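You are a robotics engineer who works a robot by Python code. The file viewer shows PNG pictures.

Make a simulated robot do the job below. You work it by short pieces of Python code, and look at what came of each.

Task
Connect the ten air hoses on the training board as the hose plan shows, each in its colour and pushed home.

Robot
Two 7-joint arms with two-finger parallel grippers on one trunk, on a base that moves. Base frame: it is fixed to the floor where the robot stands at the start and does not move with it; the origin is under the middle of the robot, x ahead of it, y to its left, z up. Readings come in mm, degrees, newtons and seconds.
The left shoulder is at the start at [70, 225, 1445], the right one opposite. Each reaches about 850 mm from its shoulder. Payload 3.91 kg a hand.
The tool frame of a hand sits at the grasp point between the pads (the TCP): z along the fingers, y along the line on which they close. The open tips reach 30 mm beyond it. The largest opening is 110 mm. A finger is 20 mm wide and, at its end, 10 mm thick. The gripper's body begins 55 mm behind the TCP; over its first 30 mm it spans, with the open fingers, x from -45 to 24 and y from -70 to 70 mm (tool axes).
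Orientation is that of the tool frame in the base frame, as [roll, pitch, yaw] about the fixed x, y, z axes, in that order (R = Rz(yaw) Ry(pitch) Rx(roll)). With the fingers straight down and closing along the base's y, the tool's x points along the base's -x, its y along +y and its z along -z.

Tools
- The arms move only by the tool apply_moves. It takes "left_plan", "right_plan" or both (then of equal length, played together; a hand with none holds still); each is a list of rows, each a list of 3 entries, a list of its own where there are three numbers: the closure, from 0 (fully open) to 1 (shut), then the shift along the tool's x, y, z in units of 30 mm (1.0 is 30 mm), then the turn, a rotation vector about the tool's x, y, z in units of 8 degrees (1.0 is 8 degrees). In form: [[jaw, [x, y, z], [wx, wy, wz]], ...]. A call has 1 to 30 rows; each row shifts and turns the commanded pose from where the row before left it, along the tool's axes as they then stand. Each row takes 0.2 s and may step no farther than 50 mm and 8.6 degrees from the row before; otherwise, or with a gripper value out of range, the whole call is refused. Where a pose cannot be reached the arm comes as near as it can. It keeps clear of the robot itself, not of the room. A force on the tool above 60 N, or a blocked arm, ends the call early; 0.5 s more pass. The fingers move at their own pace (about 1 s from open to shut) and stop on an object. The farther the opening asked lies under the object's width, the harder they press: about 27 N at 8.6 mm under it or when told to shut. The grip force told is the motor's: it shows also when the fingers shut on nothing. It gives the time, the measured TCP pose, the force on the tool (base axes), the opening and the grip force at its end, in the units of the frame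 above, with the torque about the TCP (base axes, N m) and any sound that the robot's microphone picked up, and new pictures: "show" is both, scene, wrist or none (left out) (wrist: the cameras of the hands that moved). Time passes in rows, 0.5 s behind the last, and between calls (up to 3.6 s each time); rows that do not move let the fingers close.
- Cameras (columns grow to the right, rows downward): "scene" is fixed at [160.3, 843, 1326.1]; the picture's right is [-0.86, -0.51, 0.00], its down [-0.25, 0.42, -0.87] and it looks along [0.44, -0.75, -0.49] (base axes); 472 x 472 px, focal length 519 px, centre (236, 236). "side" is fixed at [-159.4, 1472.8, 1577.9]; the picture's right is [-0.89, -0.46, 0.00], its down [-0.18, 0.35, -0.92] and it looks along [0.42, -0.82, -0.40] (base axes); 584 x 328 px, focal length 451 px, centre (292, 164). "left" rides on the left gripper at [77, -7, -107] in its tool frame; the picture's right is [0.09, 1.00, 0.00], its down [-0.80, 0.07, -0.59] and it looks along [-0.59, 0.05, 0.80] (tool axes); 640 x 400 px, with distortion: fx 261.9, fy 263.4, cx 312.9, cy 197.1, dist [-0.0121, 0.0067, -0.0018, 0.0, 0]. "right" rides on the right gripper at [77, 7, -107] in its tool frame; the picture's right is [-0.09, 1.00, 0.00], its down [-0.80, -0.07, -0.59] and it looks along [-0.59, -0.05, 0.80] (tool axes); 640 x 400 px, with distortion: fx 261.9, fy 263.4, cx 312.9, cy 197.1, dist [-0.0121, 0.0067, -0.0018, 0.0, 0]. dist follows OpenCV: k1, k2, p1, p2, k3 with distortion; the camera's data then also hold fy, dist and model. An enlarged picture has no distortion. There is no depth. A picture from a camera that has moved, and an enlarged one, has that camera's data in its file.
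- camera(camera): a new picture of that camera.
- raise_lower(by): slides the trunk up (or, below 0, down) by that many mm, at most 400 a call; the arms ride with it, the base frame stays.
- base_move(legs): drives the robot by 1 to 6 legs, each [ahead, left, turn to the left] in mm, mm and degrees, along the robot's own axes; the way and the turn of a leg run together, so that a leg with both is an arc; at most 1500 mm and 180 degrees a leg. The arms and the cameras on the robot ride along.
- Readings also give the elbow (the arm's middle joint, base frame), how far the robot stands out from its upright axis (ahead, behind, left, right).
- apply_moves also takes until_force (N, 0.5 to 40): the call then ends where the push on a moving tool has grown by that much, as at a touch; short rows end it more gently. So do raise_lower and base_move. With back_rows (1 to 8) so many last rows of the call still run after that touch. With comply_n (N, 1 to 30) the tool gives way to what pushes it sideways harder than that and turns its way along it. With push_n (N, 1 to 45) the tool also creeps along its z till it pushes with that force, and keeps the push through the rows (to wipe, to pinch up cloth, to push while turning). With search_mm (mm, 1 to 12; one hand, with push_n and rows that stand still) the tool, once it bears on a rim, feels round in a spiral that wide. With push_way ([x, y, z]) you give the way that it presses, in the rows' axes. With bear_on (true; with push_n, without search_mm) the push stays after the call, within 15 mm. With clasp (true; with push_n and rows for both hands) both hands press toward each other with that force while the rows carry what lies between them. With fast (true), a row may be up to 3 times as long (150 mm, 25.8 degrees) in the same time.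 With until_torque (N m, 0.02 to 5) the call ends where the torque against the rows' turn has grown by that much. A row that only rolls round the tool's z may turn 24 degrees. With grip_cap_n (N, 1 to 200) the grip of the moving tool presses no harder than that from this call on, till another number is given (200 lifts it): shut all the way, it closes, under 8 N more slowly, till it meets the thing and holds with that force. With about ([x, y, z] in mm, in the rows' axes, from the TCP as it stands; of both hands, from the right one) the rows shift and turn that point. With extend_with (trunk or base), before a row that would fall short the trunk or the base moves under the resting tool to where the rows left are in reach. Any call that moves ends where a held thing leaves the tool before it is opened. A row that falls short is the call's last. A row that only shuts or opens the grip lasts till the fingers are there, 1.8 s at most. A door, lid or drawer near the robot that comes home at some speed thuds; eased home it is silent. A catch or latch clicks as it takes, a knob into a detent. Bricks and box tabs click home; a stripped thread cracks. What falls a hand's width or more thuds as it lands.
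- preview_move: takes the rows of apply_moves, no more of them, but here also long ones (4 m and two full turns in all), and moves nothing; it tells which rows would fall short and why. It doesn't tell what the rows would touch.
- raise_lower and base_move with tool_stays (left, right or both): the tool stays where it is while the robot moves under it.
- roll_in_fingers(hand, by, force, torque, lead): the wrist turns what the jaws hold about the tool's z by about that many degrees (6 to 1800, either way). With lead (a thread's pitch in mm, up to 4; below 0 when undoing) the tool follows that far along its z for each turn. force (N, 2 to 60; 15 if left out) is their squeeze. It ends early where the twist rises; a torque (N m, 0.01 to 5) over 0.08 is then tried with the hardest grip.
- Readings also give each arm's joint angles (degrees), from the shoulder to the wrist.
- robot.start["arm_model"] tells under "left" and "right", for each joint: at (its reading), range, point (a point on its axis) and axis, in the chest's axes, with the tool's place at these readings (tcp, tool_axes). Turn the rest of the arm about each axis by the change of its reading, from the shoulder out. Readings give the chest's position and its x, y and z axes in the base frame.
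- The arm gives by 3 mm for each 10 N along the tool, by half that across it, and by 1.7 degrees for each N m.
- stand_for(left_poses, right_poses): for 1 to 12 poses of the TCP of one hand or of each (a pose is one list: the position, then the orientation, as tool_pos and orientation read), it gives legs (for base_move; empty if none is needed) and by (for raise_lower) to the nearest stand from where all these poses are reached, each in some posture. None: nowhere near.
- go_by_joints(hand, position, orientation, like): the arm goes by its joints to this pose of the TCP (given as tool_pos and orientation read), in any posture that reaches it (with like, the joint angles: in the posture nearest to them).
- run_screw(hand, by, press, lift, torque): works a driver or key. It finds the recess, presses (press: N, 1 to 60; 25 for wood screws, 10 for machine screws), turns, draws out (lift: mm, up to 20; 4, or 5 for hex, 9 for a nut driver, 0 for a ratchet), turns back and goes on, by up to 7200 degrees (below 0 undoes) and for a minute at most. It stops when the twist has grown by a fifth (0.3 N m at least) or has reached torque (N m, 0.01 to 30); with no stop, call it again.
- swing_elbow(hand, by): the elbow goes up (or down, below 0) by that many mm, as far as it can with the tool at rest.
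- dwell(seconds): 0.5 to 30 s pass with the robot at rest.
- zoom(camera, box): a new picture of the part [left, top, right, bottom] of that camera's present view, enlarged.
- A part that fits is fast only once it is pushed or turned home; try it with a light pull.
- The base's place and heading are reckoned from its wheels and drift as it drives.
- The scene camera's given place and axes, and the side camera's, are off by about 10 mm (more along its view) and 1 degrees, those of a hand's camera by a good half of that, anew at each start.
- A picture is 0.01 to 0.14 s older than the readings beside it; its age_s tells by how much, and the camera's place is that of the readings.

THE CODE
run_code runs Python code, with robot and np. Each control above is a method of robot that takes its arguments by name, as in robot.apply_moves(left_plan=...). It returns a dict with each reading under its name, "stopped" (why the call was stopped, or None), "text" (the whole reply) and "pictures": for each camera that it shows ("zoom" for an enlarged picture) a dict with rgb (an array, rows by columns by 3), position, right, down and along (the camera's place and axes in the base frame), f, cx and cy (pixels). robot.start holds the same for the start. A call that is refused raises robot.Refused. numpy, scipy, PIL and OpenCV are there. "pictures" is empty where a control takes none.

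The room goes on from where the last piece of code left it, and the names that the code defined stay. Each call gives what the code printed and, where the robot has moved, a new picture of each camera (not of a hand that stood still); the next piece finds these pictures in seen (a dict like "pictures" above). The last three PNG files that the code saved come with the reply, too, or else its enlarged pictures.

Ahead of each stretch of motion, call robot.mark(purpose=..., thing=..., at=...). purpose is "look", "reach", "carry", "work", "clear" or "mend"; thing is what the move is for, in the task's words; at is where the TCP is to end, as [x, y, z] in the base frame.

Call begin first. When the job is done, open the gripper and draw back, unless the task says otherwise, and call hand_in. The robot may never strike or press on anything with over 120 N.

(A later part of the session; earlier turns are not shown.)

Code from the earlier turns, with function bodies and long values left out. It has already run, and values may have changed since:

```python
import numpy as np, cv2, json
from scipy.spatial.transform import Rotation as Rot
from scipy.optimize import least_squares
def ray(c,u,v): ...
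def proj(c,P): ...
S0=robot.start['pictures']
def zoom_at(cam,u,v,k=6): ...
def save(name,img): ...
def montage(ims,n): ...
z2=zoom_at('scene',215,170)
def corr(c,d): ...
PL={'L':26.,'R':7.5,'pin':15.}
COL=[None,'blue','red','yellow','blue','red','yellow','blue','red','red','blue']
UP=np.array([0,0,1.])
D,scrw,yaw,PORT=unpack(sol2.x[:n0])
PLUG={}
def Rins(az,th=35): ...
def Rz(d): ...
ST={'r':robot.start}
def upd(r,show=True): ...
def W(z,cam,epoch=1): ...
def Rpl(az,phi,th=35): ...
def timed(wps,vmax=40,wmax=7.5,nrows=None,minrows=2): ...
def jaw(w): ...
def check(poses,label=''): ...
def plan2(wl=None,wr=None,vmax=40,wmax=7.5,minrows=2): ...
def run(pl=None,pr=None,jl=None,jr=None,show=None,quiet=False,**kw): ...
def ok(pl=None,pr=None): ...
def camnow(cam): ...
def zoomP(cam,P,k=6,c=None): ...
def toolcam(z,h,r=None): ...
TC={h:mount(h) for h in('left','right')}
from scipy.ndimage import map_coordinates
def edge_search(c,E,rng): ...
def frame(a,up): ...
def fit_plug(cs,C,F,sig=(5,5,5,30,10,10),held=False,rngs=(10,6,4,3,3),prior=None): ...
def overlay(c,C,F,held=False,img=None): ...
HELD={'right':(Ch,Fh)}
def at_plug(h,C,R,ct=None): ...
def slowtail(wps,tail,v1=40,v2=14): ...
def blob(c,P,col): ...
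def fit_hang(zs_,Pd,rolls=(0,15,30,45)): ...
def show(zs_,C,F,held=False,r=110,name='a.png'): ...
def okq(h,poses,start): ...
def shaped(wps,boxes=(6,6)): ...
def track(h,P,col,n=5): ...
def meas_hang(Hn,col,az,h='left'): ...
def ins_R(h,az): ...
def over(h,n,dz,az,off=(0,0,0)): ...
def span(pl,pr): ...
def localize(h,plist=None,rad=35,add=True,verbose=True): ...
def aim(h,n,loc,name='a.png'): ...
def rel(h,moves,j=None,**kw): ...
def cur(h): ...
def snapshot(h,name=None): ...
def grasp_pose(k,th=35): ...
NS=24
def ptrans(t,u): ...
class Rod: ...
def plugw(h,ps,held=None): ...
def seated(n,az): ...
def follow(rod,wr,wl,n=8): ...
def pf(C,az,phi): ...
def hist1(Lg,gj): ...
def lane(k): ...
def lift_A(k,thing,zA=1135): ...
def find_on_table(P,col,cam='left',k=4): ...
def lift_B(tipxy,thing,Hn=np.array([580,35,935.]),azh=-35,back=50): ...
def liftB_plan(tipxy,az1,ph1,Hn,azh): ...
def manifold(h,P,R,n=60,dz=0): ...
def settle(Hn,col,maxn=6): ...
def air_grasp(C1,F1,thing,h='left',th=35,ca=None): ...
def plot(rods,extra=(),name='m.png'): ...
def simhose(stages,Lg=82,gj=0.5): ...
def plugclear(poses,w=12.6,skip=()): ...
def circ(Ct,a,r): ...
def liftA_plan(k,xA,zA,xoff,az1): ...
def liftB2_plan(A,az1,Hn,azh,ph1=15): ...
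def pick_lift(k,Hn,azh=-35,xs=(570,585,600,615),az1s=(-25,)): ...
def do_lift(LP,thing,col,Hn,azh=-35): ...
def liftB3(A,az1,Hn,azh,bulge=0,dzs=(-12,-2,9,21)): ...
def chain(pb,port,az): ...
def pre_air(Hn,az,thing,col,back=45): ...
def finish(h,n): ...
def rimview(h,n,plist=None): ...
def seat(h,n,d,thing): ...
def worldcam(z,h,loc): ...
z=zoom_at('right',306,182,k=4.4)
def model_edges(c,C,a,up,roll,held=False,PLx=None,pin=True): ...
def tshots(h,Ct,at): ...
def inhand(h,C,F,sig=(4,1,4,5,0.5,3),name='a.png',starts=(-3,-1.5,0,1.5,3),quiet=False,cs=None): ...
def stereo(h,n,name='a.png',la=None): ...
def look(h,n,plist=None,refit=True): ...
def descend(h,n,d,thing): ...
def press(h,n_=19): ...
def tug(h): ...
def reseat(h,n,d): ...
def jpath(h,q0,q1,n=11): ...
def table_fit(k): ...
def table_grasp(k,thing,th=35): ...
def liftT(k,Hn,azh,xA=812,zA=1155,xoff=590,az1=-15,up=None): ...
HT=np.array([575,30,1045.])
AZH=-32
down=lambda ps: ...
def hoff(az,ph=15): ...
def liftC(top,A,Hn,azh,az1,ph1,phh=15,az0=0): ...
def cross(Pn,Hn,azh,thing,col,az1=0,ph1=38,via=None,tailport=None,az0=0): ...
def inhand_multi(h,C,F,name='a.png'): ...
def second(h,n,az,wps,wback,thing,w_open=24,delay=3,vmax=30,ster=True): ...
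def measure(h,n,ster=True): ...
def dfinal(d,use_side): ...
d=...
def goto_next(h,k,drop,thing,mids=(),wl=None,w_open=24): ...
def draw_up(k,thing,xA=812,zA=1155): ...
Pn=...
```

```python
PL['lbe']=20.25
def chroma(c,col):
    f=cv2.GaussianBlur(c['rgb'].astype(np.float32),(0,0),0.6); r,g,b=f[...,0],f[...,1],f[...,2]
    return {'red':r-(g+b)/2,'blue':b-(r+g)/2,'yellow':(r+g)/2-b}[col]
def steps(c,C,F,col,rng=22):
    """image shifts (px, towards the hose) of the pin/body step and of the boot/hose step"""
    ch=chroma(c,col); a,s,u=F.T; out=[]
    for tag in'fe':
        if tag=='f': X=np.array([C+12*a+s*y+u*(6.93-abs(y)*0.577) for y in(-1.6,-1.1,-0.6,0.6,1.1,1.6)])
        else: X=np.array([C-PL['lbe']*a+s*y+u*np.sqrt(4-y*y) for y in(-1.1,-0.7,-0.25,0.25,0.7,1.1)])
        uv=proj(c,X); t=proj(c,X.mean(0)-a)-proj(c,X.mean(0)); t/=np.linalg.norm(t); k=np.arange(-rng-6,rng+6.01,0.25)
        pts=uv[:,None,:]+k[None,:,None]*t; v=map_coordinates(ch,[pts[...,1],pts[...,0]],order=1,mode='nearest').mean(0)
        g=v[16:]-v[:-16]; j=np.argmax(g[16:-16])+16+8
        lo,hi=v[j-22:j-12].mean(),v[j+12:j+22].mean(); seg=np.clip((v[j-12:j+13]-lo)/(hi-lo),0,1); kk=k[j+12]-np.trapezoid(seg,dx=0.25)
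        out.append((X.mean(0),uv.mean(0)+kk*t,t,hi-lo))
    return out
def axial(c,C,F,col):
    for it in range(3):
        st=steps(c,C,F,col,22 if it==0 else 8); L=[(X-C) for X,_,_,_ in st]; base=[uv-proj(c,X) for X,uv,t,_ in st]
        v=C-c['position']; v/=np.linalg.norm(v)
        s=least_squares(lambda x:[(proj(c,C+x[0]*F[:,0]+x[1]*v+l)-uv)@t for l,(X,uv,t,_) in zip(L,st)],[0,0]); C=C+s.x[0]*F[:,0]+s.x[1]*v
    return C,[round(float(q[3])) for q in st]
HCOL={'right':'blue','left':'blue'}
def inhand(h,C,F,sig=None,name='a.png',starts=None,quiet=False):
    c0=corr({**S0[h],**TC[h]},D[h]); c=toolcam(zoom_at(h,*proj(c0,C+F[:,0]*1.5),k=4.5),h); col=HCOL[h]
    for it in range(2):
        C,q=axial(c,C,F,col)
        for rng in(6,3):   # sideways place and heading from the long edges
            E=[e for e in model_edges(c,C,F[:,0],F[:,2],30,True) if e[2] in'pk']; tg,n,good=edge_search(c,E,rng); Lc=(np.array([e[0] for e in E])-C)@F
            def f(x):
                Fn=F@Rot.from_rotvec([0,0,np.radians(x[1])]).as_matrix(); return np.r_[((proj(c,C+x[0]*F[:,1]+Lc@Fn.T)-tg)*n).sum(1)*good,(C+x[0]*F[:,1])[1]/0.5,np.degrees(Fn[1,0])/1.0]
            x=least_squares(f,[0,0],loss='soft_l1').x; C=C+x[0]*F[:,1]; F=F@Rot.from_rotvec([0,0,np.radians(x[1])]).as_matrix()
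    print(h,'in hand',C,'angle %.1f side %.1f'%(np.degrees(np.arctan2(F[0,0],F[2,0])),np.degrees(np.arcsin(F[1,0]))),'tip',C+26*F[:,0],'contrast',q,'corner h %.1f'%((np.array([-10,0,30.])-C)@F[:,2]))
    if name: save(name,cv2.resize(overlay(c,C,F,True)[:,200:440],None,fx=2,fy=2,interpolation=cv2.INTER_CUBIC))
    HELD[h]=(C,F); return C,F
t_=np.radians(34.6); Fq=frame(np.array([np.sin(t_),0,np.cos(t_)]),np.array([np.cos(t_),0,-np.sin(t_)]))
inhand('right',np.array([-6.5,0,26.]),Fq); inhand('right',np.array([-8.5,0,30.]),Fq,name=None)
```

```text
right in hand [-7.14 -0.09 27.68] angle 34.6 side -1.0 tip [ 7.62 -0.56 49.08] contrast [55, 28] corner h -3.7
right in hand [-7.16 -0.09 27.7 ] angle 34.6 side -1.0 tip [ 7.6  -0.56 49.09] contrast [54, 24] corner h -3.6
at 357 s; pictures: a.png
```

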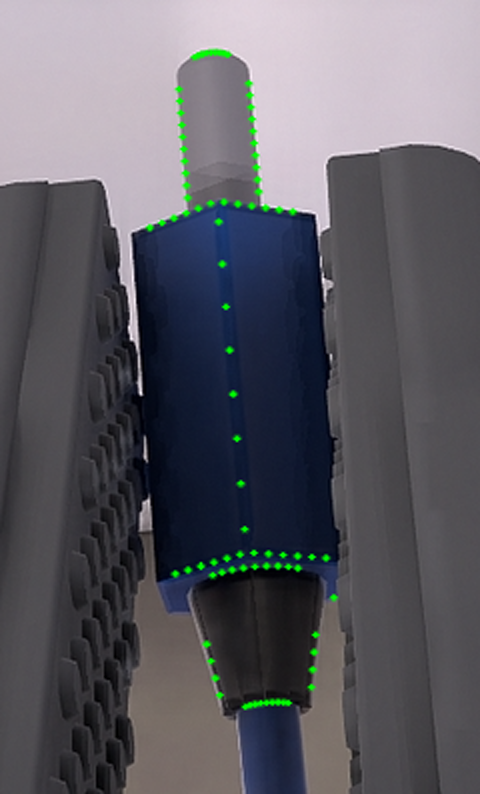

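```python
PL.update(lbe=19.7,lb=19.7,rb0=3.75)
inhand('right',np.array([-6.5,0,26.]),Fq,name='c.png')
def meas_hang(Hn,col,az,h='left'):
    zl=zoomP(h,Hn,k=5); b=blob(zl,Hn,col); o,d=ray(zl,*b); P=o+d*((Hn-o)@d); best=None
    for dd in(-6,0,6):
        C,F,info=fit_plug([zl],P+d*dd,frame(-UP,Rz(az)@[1,0,0]),sig=(15,15,15,20,0.6,1.5),rngs=(8,5,3,3))
        if best is None or info['inl']-info['med']/5>best[2]['inl']-best[2]['med']/5: best=(C,F,info)
    C,F,info=best; print('hang',C,F[:,0],'edge az %.1f'%np.degrees(np.arctan2(F[1,2],F[0,2])),info); return zl,C,F
HG=cross(Pn,HT,AZH,'first blue air hose','blue',az1=-8,ph1=25,tailport=('SC_R',255),az0=-5)
```

```text
right in hand [-5.94  0.06 25.45] angle 34.6 side -1.0 tip [ 8.82 -0.39 46.85] contrast [56, 28] corner h -5.9
R 21 rows; clearance {'table': (315, 0), 'board': (344, 0), 'blocks': (335, 0), 'plan': (176, 0), 'wallR': (216, 9), 'wallB': (82, 0)}
L 21 rows; clearance {'table': (199, 20), 'board': (183, 20), 'blocks': (150, 20), 'plan': (252, 20), 'wallR': (422, 20), 'wallB': (362, 20)}
chain: every row is in reach
t 362.0 stopped: None
  left [518.3, 64.2, 1069.6] [-179.8, 35.0, 148.1] F [-0.3, -0.3, 0.1] w 39.7 gf 0.0 q [71.9, -5.5, -100.9, 83.2, -47.0, -38.8, 119.6] elb [361.6, 437.8, 1348.7]
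  right [618.8, 1.4, 1430.1] [-179.6, -40.0, -32.7] F [0.0, -0.3, -0.4] w 12.8 gf 27.1 q [155.5, 35.5, -133.9, 111.4, -84.5, 7.0, 11.2] elb [318.5, -147.4, 1666.3]
  chest [61.3, 192.3, 1442.9] base [57.5, 193.4, 11.9] {"left joints allow a turn about the tool's z of": [100.0, -140.0], "right joints allow a turn about the tool's z of": [160.0, -180.0]}
track (mm) [[-17.0, -3.4], [24.3, 9.4], [-10.7, -11.7], [3.4, 5.7]]
track (mm) [[-0.0, -0.0], [0.0, 0.0], [0.0, -0.0], [0.0, 0.0]]
hang [ 576.83   27.59 1048.32] [ 0.01  0.02 -1.  ] edge az 151.9 {'n': 109, 'inl': 0.83, 'med': 0.31, 'sd': array([0.33, 0.07, 0.87, 0.84, 0.48, 0.21])}
at 396 s; pictures: scene, right, left, side, c.png, b.png
```

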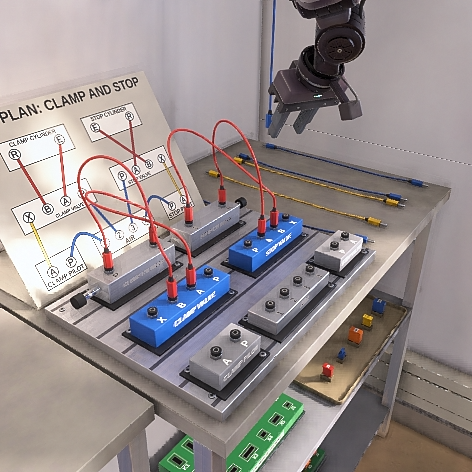

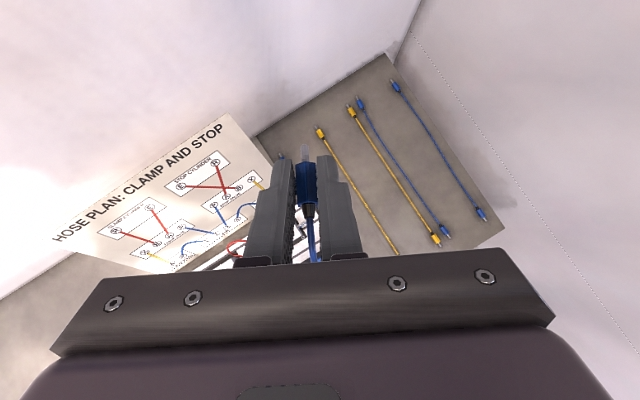

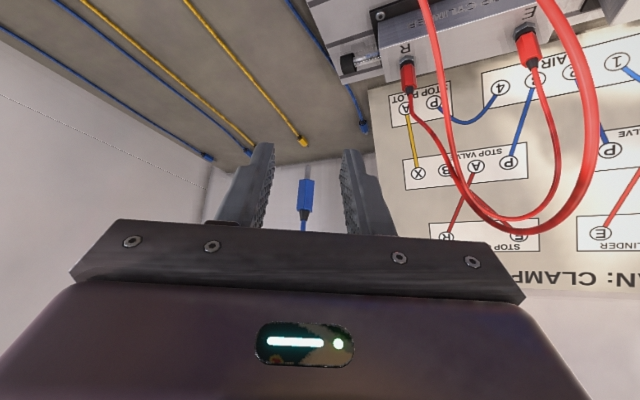

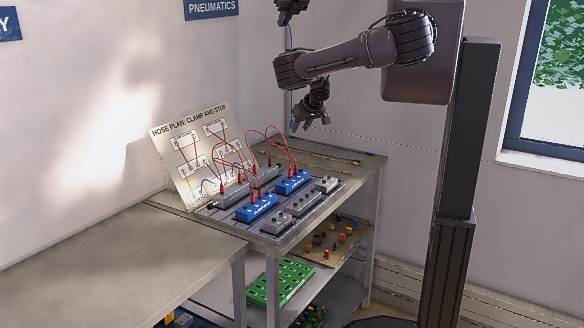

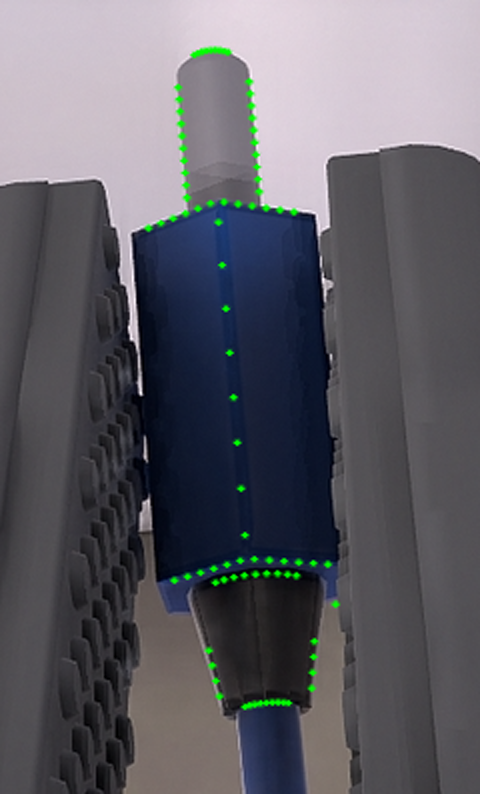

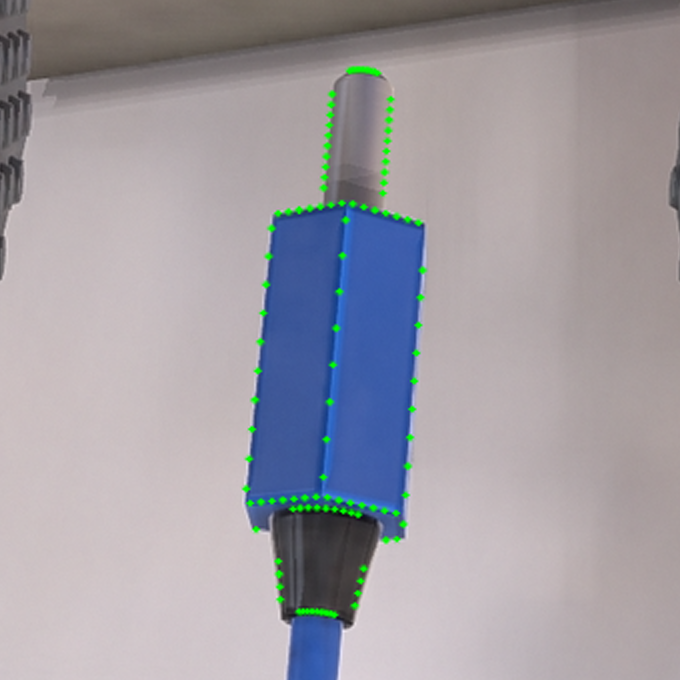

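```python
import inspect
names=['air_grasp','goto_next','table_grasp','draw_up','cross','measure','seat','dfinal','reseat','second','inhand','over','at_plug','plan2','check','span','plugclear','ok','run','stereo','look','Rins','Rpl']
r=air_grasp(*HG,'first blue air hose, second plug')
```

```text
 6 rows; clearance {'table': (198, 3), 'board': (182, 3), 'blocks': (148, 3), 'plan': (211, 5), 'wallR': (393, 4), 'wallB': (315, 4)}
t 397.9 stopped: None
  left [562.7, 34.4, 1067.4] [179.5, 34.9, 151.2] F [-0.7, 0.2, -0.9] w 12.4 gf 27.0 q [71.7, -14.6, -100.0, 67.0, -46.7, -35.1, 117.7] elb [360.1, 391.1, 1345.9]
  right [619.2, 1.4, 1429.6] [-179.6, -40.0, -32.7] F [-0.1, 0.7, 0.6] w 12.8 gf 27.3 q [155.5, 35.4, -133.9, 111.3, -84.5, 7.1, 11.1] elb [318.9, -148.8, 1664.6]
  chest [62.9, 192.1, 1440.5] base [57.5, 193.4, 11.9] {"left joints allow a turn about the tool's z of": [50.0, -110.0]}
expected in tool [-2.56  0.38 25.17] [0.57 0.01 0.82]
left in hand [-3.28 -0.05 23.44] angle 35.0 side 0.1 tip [11.64  0.01 44.73] contrast [58, 27] corner h -9.3
at 398 s; pictures: scene, left, side, a.png
```

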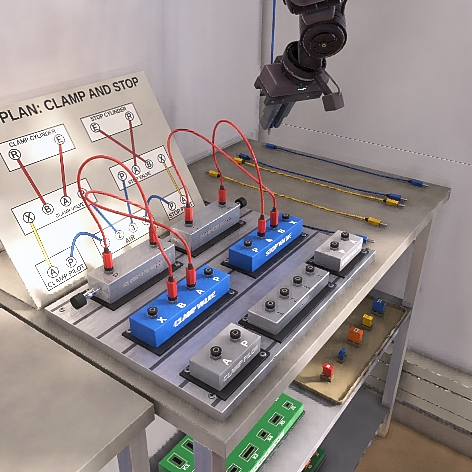

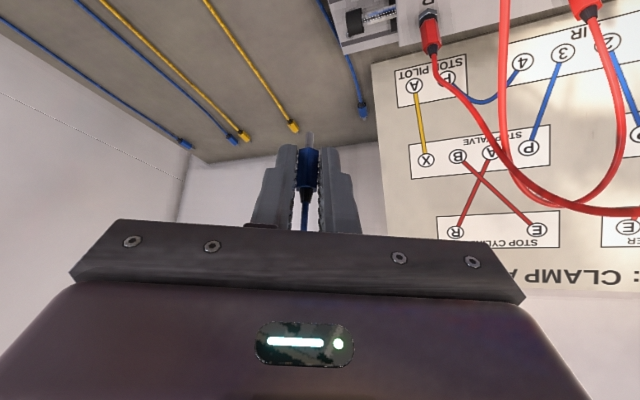

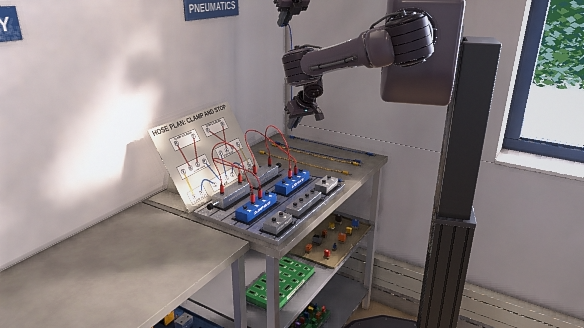

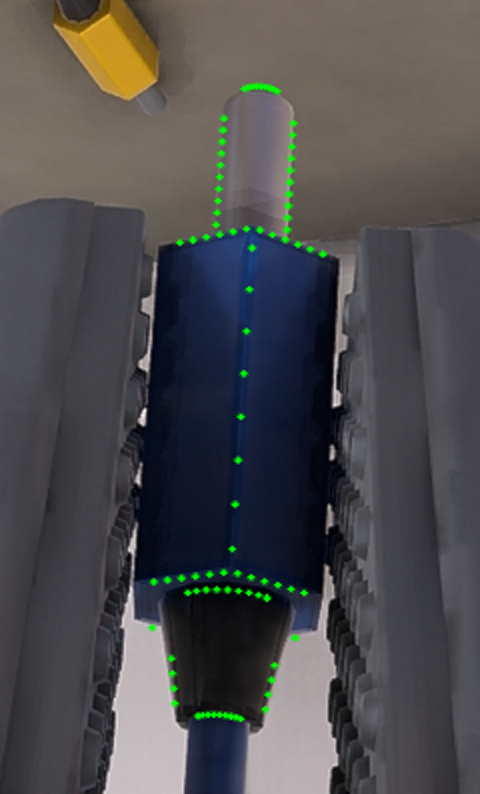

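```python
L0,R0=cur('left'),cur('right')
azR=210
wr=[R0,at_plug('right',[520,90,1290],Rpl(290,50)),over('right','CV_P',200,235,off=(-75,-60,0)),over('right','CV_P',60,azR,off=(-14,-8,0)),over('right','CV_P',13,azR)]
wl=[L0,at_plug('left',[470,130,1070],Rins(155)),at_plug('left',[425,330,1060],Rins(155)),at_plug('left',[425,450,1010],Rins(150))]
pl,pr=plan2(wl,wr,vmax=32)
check(pl,'L');check(pr,'R');span(pl,pr);print(plugclear(pr+[over('right','CV_P',-14,azR)]),plugclear(pl),[int(np.linalg.norm(a[0]-b[0])) for a,b in zip(pl,pr)])
print(ok(pl+[pl[-1]],pr+[over('right','CV_P',-25,azR)]))
Rs=over('right','CV_P',-14,azR); Ls=over('left','A2',-14,165)
rod1=simhose([([R0]+pr,[L0]+pl,25)])
rod2=simhose([([R0]+pr,[L0]+pl,25),([pr[-1],Rs],[pl[-1],pl[-1]],4),([Rs,Rs,Rs],[pl[-1],over('left','A2',80,165,off=(-10,30,0)),Ls],12)])
plot({'wait':rod1,'end':rod2})
```

```text
L 25 rows; clearance {'table': (158, 24), 'board': (142, 24), 'blocks': (112, 24), 'plan': (218, 0), 'wallR': (396, 0), 'wallB': (323, 0)}
R 25 rows; clearance {'table': (87, 24), 'board': (71, 24), 'blocks': (38, 24), 'plan': (218, 24), 'wallR': (380, 0), 'wallB': (260, 0)}
span [337, 322, 304, 285, 267, 250, 232, 216, 202, 188, 175, 161, 148, 135, 122, 110, 101, 96, 101, 113, 130, 149, 168, 182, 189]
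(np.float64(16.9), 'CV_A', 25) (np.float64(119.3), 'SV_B', 4) [361, 346, 327, 308, 290, 271, 254, 237, 221, 207, 192, 178, 165, 151, 138, 127, 119, 115, 119, 130, 145, 163, 181, 194, 201]
True
twist 42.0 mid [ 416.  316. 1085.]
twist 161.0 mid [ 467.  182. 1002.]
at 398 s; pictures: scene, side, m.png
```

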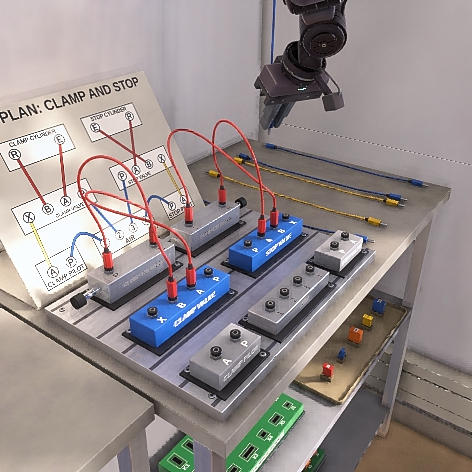

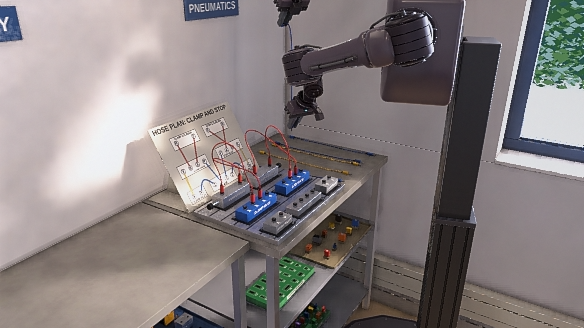

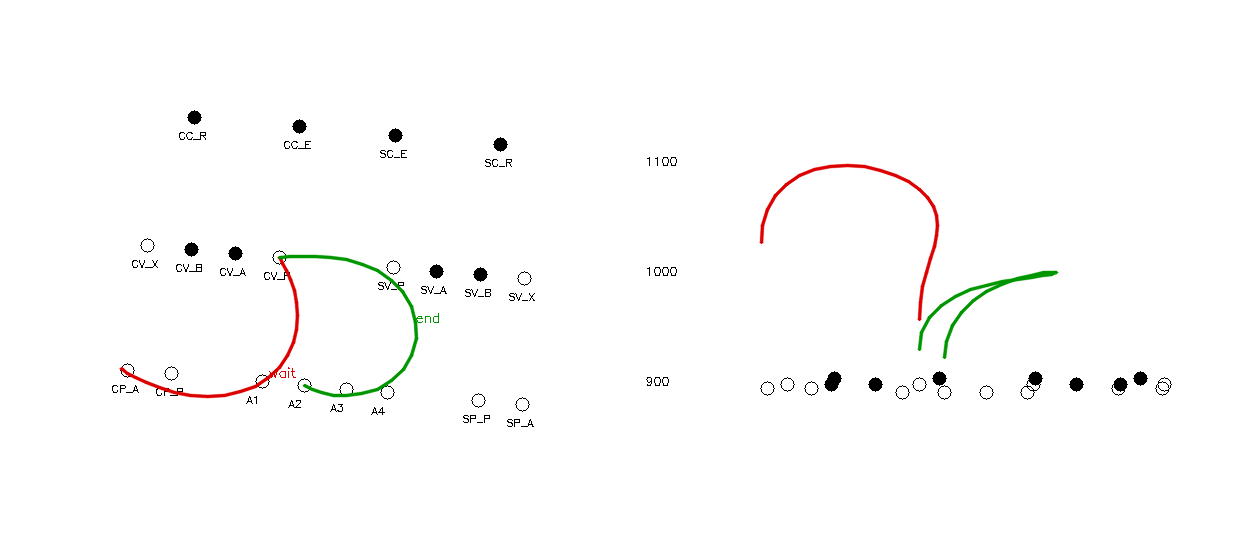

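```python
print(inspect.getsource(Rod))
z=robot.zoom(camera='scene',box=[40,90,330,380])['pictures']['zoom']; save('a.png',cv2.resize(z['rgb'],None,fx=2,fy=2,interpolation=cv2.INTER_CUBIC))
z2=robot.zoom(camera='side',box=[190,110,360,240])['pictures']['zoom']; save('b.png',cv2.resize(z2['rgb'],None,fx=1.8,fy=1.8,interpolation=cv2.INTER_CUBIC))
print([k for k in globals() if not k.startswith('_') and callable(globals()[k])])
```

```text
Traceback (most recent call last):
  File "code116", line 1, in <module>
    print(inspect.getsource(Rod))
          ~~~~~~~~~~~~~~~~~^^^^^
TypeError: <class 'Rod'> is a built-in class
at 398 s; pictures: none, as the robot has not moved
```

```python
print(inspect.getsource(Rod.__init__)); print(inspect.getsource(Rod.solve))
z=robot.zoom(camera='scene',box=[40,90,330,380])['pictures']['zoom']; save('a.png',cv2.resize(z['rgb'],None,fx=2,fy=2,interpolation=cv2.INTER_CUBIC))
z2=robot.zoom(camera='side',box=[190,110,360,240])['pictures']['zoom']; save('b.png',cv2.resize(z2['rgb'],None,fx=1.8,fy=1.8,interpolation=cv2.INTER_CUBIC))
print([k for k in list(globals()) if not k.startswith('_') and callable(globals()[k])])
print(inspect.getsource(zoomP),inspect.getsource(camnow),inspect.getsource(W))
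```

```text
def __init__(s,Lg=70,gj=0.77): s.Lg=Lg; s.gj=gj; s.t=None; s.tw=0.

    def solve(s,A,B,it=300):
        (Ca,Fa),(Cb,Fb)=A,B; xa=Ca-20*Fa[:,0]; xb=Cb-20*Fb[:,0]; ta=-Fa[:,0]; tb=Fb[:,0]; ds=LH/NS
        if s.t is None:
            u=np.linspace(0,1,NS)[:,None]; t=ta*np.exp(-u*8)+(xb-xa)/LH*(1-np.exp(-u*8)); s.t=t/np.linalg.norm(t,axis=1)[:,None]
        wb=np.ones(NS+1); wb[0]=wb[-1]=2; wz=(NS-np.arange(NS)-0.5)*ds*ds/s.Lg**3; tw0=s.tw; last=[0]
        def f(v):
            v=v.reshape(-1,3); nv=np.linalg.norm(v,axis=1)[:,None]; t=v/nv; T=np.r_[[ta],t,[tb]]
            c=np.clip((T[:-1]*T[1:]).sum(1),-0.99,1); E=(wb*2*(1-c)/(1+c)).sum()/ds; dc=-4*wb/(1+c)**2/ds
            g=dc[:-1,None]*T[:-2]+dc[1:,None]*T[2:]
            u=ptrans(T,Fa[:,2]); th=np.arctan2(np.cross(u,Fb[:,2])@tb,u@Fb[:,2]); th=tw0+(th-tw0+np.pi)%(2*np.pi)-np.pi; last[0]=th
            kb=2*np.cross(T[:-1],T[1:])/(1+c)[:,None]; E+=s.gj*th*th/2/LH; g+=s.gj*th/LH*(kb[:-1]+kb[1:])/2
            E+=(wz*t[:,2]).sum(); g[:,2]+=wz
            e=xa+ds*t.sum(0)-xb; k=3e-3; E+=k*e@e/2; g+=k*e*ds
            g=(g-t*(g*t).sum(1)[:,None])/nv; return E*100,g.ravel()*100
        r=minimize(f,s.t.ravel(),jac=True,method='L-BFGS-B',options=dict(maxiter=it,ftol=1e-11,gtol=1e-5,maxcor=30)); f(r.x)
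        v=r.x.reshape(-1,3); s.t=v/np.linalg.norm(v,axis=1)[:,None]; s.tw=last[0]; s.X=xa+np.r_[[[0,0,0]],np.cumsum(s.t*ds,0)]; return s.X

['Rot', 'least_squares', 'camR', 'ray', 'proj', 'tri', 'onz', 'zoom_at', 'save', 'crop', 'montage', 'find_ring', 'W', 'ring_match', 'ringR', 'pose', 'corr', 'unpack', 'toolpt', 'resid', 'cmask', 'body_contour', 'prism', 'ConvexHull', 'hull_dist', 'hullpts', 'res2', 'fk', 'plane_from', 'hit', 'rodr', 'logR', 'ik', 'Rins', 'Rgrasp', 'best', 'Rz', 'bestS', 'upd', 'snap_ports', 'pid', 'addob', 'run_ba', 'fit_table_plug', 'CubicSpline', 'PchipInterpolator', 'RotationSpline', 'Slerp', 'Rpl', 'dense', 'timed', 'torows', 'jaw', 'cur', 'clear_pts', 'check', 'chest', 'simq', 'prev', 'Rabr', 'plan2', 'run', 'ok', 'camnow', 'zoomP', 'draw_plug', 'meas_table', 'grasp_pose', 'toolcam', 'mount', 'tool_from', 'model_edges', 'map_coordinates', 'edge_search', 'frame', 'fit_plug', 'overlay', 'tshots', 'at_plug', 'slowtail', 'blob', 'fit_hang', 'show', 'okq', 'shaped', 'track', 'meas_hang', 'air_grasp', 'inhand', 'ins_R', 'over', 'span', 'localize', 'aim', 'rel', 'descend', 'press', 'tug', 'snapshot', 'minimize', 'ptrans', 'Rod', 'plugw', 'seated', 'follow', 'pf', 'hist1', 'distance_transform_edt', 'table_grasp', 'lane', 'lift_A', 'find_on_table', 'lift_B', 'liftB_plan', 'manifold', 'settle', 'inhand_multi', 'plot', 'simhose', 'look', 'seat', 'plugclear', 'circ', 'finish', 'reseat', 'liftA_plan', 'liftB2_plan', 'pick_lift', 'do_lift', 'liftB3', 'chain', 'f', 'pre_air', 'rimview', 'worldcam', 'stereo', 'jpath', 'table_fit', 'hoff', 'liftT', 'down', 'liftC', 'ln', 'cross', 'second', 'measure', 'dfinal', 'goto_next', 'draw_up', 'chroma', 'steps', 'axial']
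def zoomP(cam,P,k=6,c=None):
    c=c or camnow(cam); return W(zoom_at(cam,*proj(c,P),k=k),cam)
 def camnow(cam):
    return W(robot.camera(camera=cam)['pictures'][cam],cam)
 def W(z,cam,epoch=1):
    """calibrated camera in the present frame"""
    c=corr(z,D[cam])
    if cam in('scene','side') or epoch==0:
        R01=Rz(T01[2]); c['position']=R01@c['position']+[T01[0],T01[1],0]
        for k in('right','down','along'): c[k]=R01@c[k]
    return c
at 398 s; pictures: a.png, b.png
```

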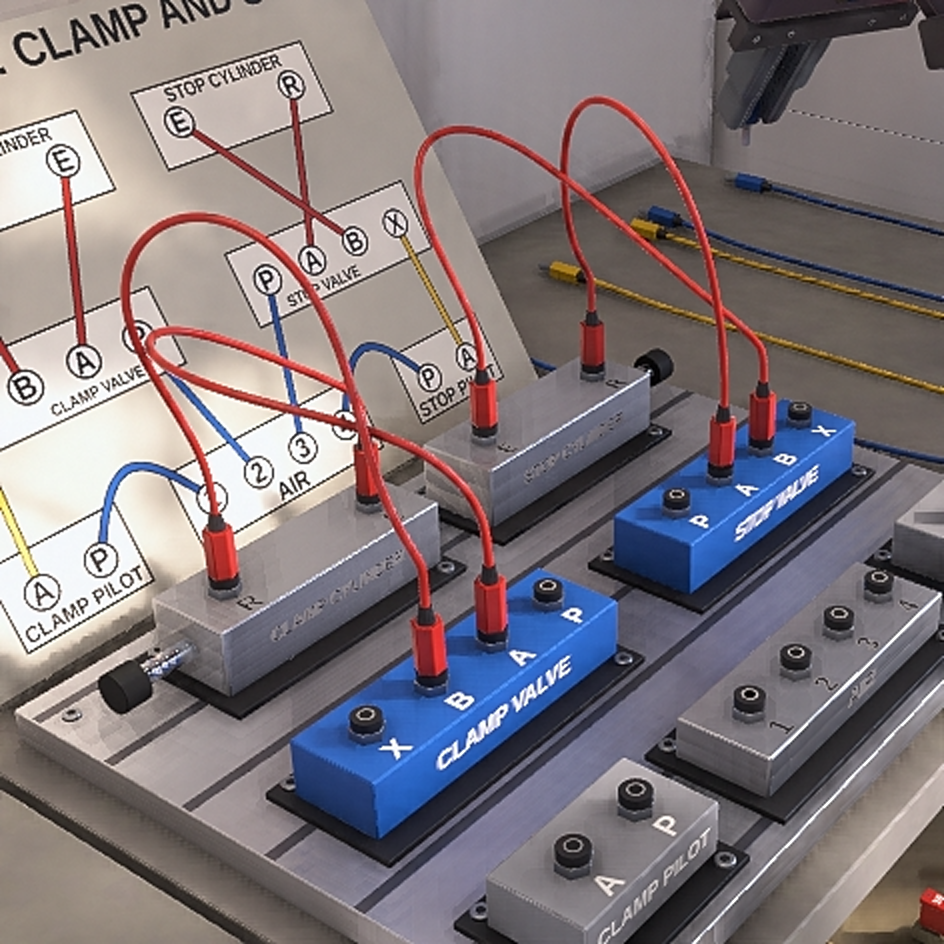

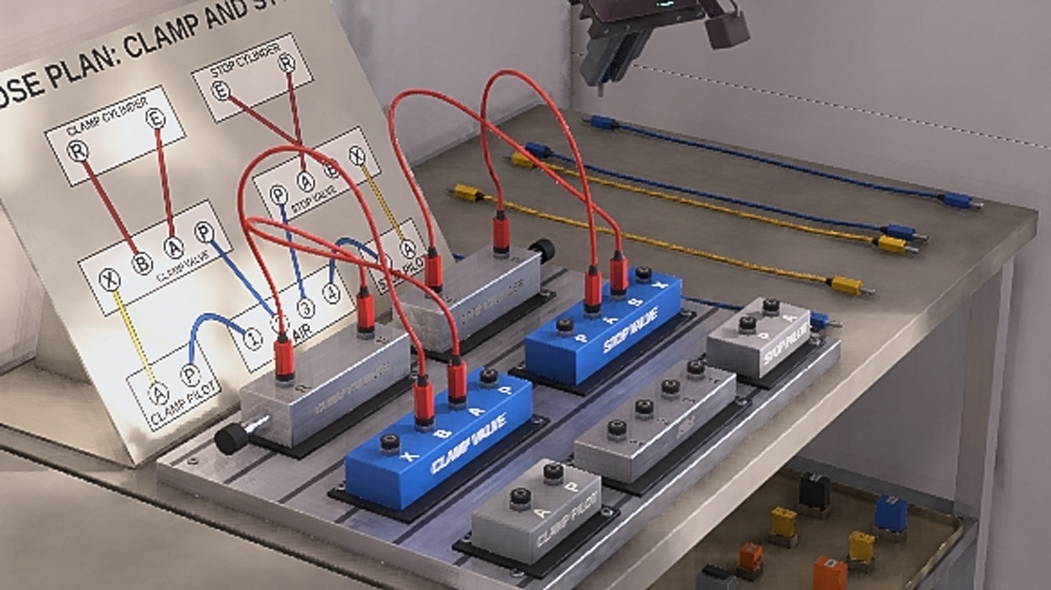

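```python
def endshape(nR,azR,nL,azL,off=0,Lg=82,gj=0.5,n=10):
    """loop between two ports, twist brought in gradually from the untwisted mirror pose"""
    d=PORT[nR]-PORT[nL]; arch=np.degrees(np.arctan2(d[1],d[0]))%360
    if arch<90: arch+=360
    tw=(azL-off)+azR-(2*arch-180)
    rod=Rod(Lg,gj); u=np.linspace(0,np.pi,NS); e=-d/np.linalg.norm(d); rod.t=np.cos(u)[:,None]*UP+np.sin(u)[:,None]*e+[0.003,0.003,0]
    for s in np.linspace(0,1,n): rod.solve(seated(nR,azR),seated(nL,azL-off-tw*(1-s)))
    m=rod.X[NS//2]; print(nR,nL,'twist %.0f'%tw,'left %.0f'%np.degrees(rod.tw),'mid',m.round(0)); return rod
rods={'B1A':endshape('CV_P',235,'A2',200),'B2A':endshape('SV_P',205,'A3',195),'B1B':endshape('A2',205,'CV_P',170),'B1B120':endshape('A2',205,'CV_P',170,120),'B1B170':endshape('A2',205,'CV_P',170,170)}
plot(rods)
rods2={'R1':endshape('CV_A',200,'CC_E',165),'R2':endshape('CV_B',200,'CC_R',165),'R3':endshape('SV_B',200,'SC_E',165),'R4':endshape('SC_R',255,'SV_A',165)}
zz=W(z,'scene'); im=cv2.resize(zz['rgb'],None,fx=2,fy=2,interpolation=cv2.INTER_CUBIC)
for i,(n,r_) in enumerate(rods2.items()): cv2.polylines(im,[(proj(zz,r_.X)*2).astype(np.int32)],False,[(0,255,0),(0,255,255),(255,0,255),(255,255,0)][i],1,cv2.LINE_AA)
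save('a.png',im)
```

```text
CV_P A2 twist -127 left 112 mid [ 474.  184. 1007.]
SV_P A3 twist -98 left 87 mid [ 411.  127. 1009.]
A2 CV_P twist 173 left -138 mid [507. 187. 998.]
A2 CV_P twist 53 left -40 mid [ 492.  187. 1009.]
A2 CV_P twist 3 left 2 mid [ 487.  187. 1011.]
CV_A CC_E twist 239 left -194 mid [558. 206. 998.]
CV_B CC_R twist 187 left -151 mid [ 611.  272. 1004.]
SV_B SC_E twist 122 left -106 mid [ 633.   78. 1018.]
SC_R SV_A twist -66 left 54 mid [ 623.  227. 1018.]
at 398 s; pictures: m.png, a.png
```

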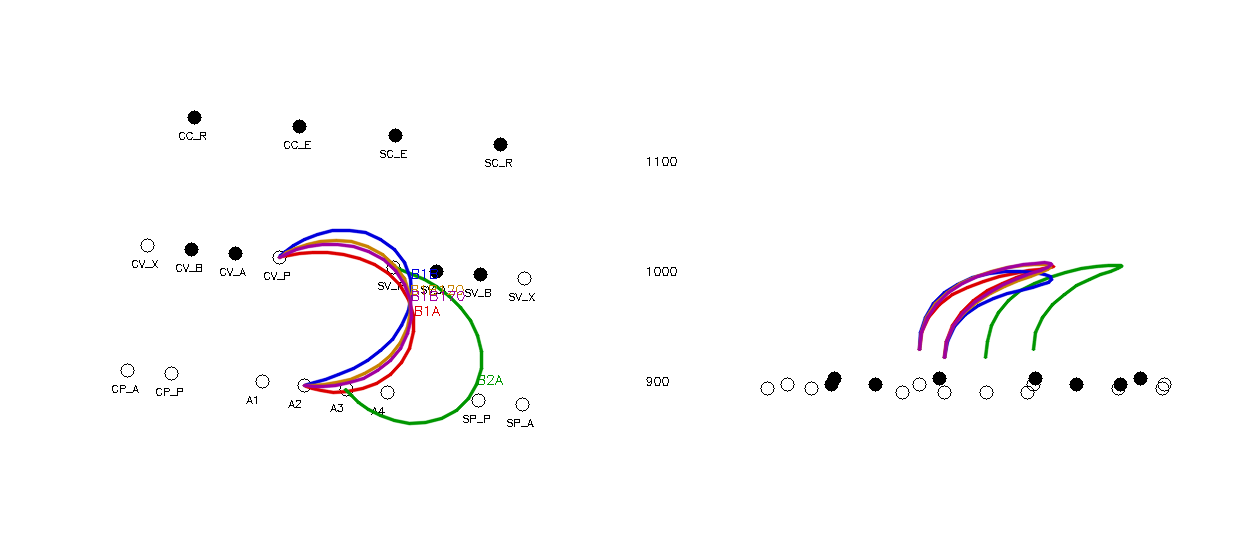

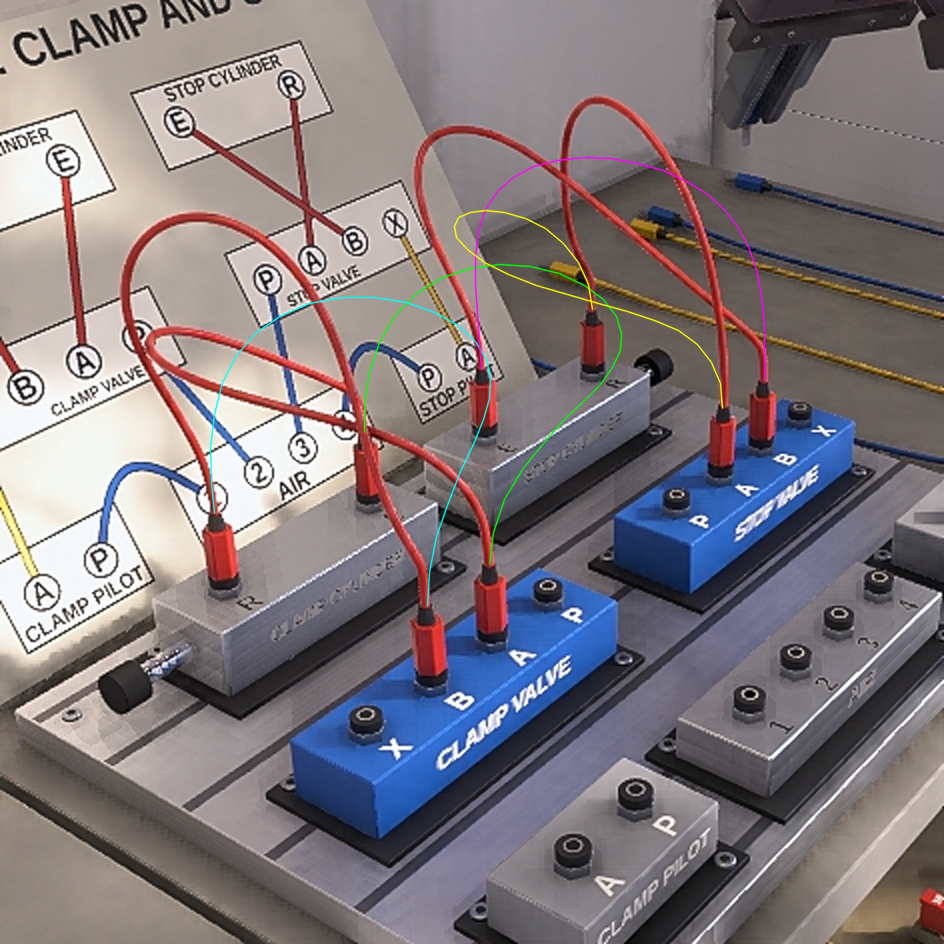

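```python
ims=[]
for Lg,gj in((95,0.5),(110,0.5),(110,0.77),(140,0.77)):
    print(Lg,gj)
    rods2={'R1':endshape('CV_A',200,'CC_E',165,0,Lg,gj),'R2':endshape('CV_B',200,'CC_R',165,0,Lg,gj),'R3':endshape('SV_B',200,'SC_E',165,0,Lg,gj),'R4':endshape('SC_R',255,'SV_A',165,0,Lg,gj)}
    im=zz['rgb'].copy()
    for i,(n,r_) in enumerate(rods2.items()): cv2.polylines(im,[(proj(zz,r_.X)).astype(np.int32)],False,[(0,255,0),(0,255,255),(255,0,255),(255,255,0)][i],1,cv2.LINE_AA)
    ims.append(im)
save('a.png',montage(ims,2))
```

```text
95 0.5
CV_A CC_E twist 239 left -227 mid [ 581.  311. 1081.]
CV_B CC_R twist 187 left -176 mid [ 589.  378. 1083.]
SV_B SC_E twist 122 left -119 mid [ 572.  158. 1077.]
SC_R SV_A twist -66 left 63 mid [ 568.  137. 1081.]
110 0.5
CV_A CC_E twist 239 left -227 mid [ 583.  316. 1082.]
CV_B CC_R twist 187 left -177 mid [ 589.  382. 1083.]
SV_B SC_E twist 122 left -119 mid [ 571.  159. 1078.]
SC_R SV_A twist -66 left 63 mid [ 568.  136. 1082.]
110 0.77
CV_A CC_E twist 239 left -221 mid [ 582.  313. 1082.]
CV_B CC_R twist 187 left -171 mid [ 590.  380. 1083.]
SV_B SC_E twist 122 left -117 mid [ 572.  158. 1078.]
SC_R SV_A twist -66 left 62 mid [ 568.  137. 1082.]
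140 0.77
CV_A CC_E twist 239 left -221 mid [ 583.  315. 1082.]
CV_B CC_R twist 187 left -171 mid [ 589.  382. 1084.]
SV_B SC_E twist 122 left -117 mid [ 572.  159. 1078.]
SC_R SV_A twist -66 left 62 mid [ 568.  136. 1082.]
at 398 s; pictures: a.png
```

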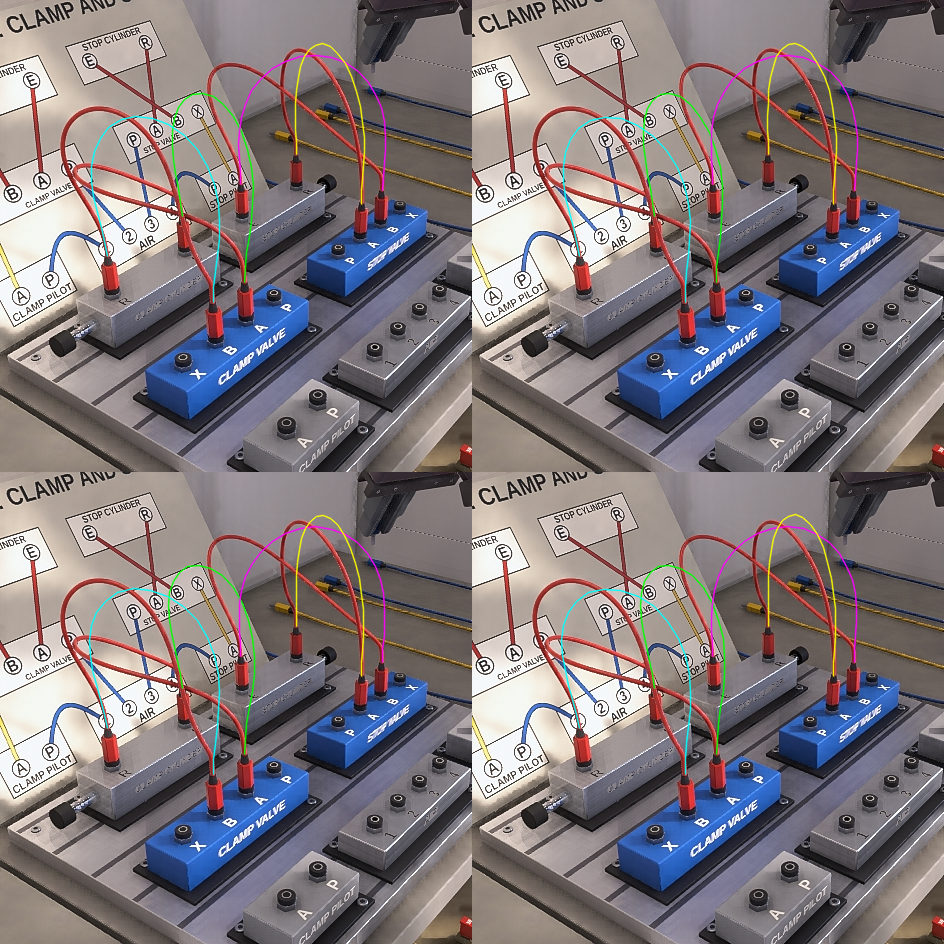

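```python
L0,R0=cur('left'),cur('right')
azR=215
wr=[R0,at_plug('right',[525,90,1300],Rpl(290,50)),over('right','CV_P',210,240,off=(-70,-65,0)),over('right','CV_P',62,azR,off=(-14,-9,0)),over('right','CV_P',13,azR)]
wl=[L0,at_plug('left',[470,125,1075],Rins(155)),at_plug('left',[430,330,1060],Rins(152)),at_plug('left',[445,465,1010],Rins(148))]
pr=timed(wr,vmax=31); pl=timed(wl,vmax=34,nrows=len(pr)-6); pl=pl+[pl[-1]]*(len(pr)-len(pl))
check(pl,'L');check(pr,'R');span(pl,pr);print(plugclear(pr+[over('right','CV_P',-14,azR)]),plugclear(pl),[int(np.linalg.norm(a[0]-b[0])) for a,b in zip(pl,pr)])
good=ok(pl+[pl[-1]],pr+[over('right','CV_P',-25,azR)]); print(good)
rods={str(i):simhose([([R0]+pr[:i],[L0]+pl[:i],i)],Lg=90) for i in(8,12,16,20,len(pr))}
plot(rods)
```

```text
L 25 rows; clearance {'table': (158, 18), 'board': (142, 18), 'blocks': (112, 18), 'plan': (221, 0), 'wallR': (397, 0), 'wallB': (326, 0)}
R 25 rows; clearance {'table': (87, 24), 'board': (71, 24), 'blocks': (38, 24), 'plan': (217, 24), 'wallR': (380, 0), 'wallB': (260, 0)}
span [337, 323, 306, 290, 275, 262, 252, 242, 234, 227, 222, 218, 214, 213, 215, 218, 221, 217, 208, 194, 185, 181, 184, 188, 191]
(np.float64(17.6), 'CV_A', 25) (np.float64(123.9), 'SV_B', 3) [361, 348, 331, 315, 300, 288, 277, 268, 259, 253, 247, 242, 239, 237, 238, 241, 244, 239, 229, 214, 204, 199, 201, 204, 207]
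True
twist -25.0 mid [ 450.  230. 1267.]
twist -30.0 mid [ 439.  310. 1260.]
twist -20.0 mid [ 436.  368. 1222.]
twist 17.0 mid [ 462.  389. 1177.]
twist 47.0 mid [ 488.  351. 1119.]
at 398 s; pictures: scene, side, m.png
```

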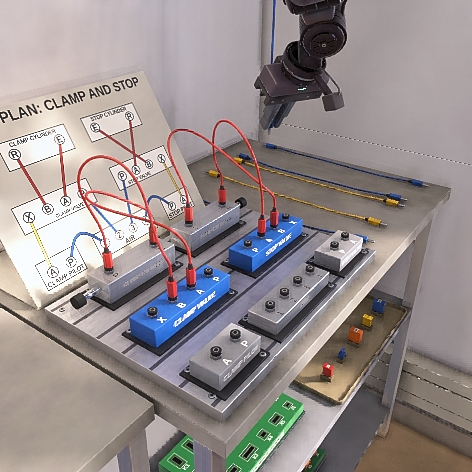

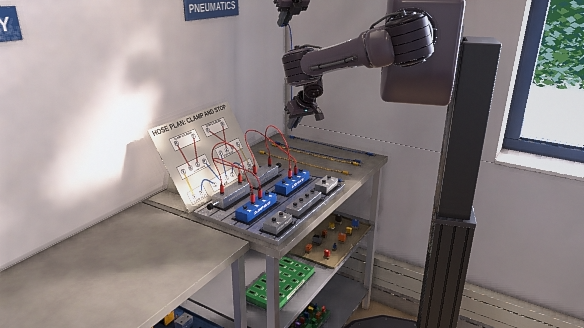

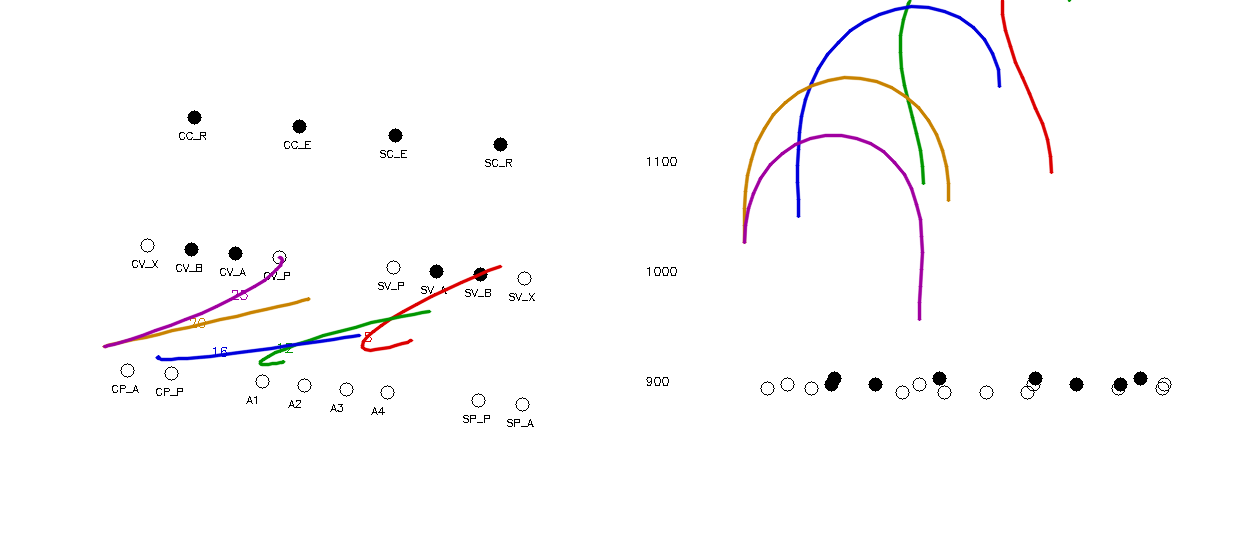

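```python
robot.mark(purpose='carry',thing='first blue air hose to clamp valve P',at=list(pr[-1][0]))
run(pl,pr,show='both')
d=measure('right','CV_P'); print(ST['v'])
```

```text
t 404.1 stopped: None
  left [430.8, 474.1, 1024.0] [-179.6, 35.1, 148.6] F [-0.1, 0.0, -0.8] w 12.4 gf 27.0 q [78.4, 70.3, -122.3, 117.4, -14.8, -16.2, 74.8] elb [131.7, 720.0, 1408.4]
  right [510.4, 293.0, 955.7] [178.8, 34.3, -145.3] F [0.6, 0.3, -0.5] w 12.8 gf 27.2 q [76.2, 17.0, -127.1, 94.2, -21.3, -40.5, 128.6] elb [457.1, -24.7, 1359.0]
  chest [60.2, 194.2, 1442.4] base [57.5, 193.4, 11.9] {"left joints allow a turn about the tool's z of": [250.0, -100.0], "right joints allow a turn about the tool's z of": [190.0, -320.0]}
right in hand [-5.6   0.13 24.91] angle 34.6 side -0.4 tip [ 9.16 -0.07 46.31] contrast [56, 48] corner h -6.5
loc right ['CV_P', 'CV_X', 'SV_P', 'CP_P'] corr [-2.05 -0.38 -0.29  0.13  0.04  0.03] res [0.3 0.3 0.1 0.1] sd [0.23 0.17 0.14]
tip->port (base) [  3.18   2.17 -11.44] plug axis [-0.01  0.01 -1.  ]
loc left ['CV_P', 'CV_X', 'SV_X', 'SV_P', 'CP_P', 'CP_A', 'SP_A', 'SP_P', 'A4', 'A3', 'A2', 'A1'] corr [-1.56  0.77 -0.49 -0.02  0.09  0.06] res [0.1 0.1 0.4 0.1 0.3 0.1 0.5 1.1 0.4 0.1 0.3 0.2] sd [0.2  0.13 0.24]
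side view shift (np.int64(17), np.float64(1.405538420171352), np.float64(-0.21314459899350802)) along [ 0.76  0.65 -0.  ]
[ 0.73  0.46 -0.51]
at 404 s; pictures: scene, right, left, side, b.png, a.png
```

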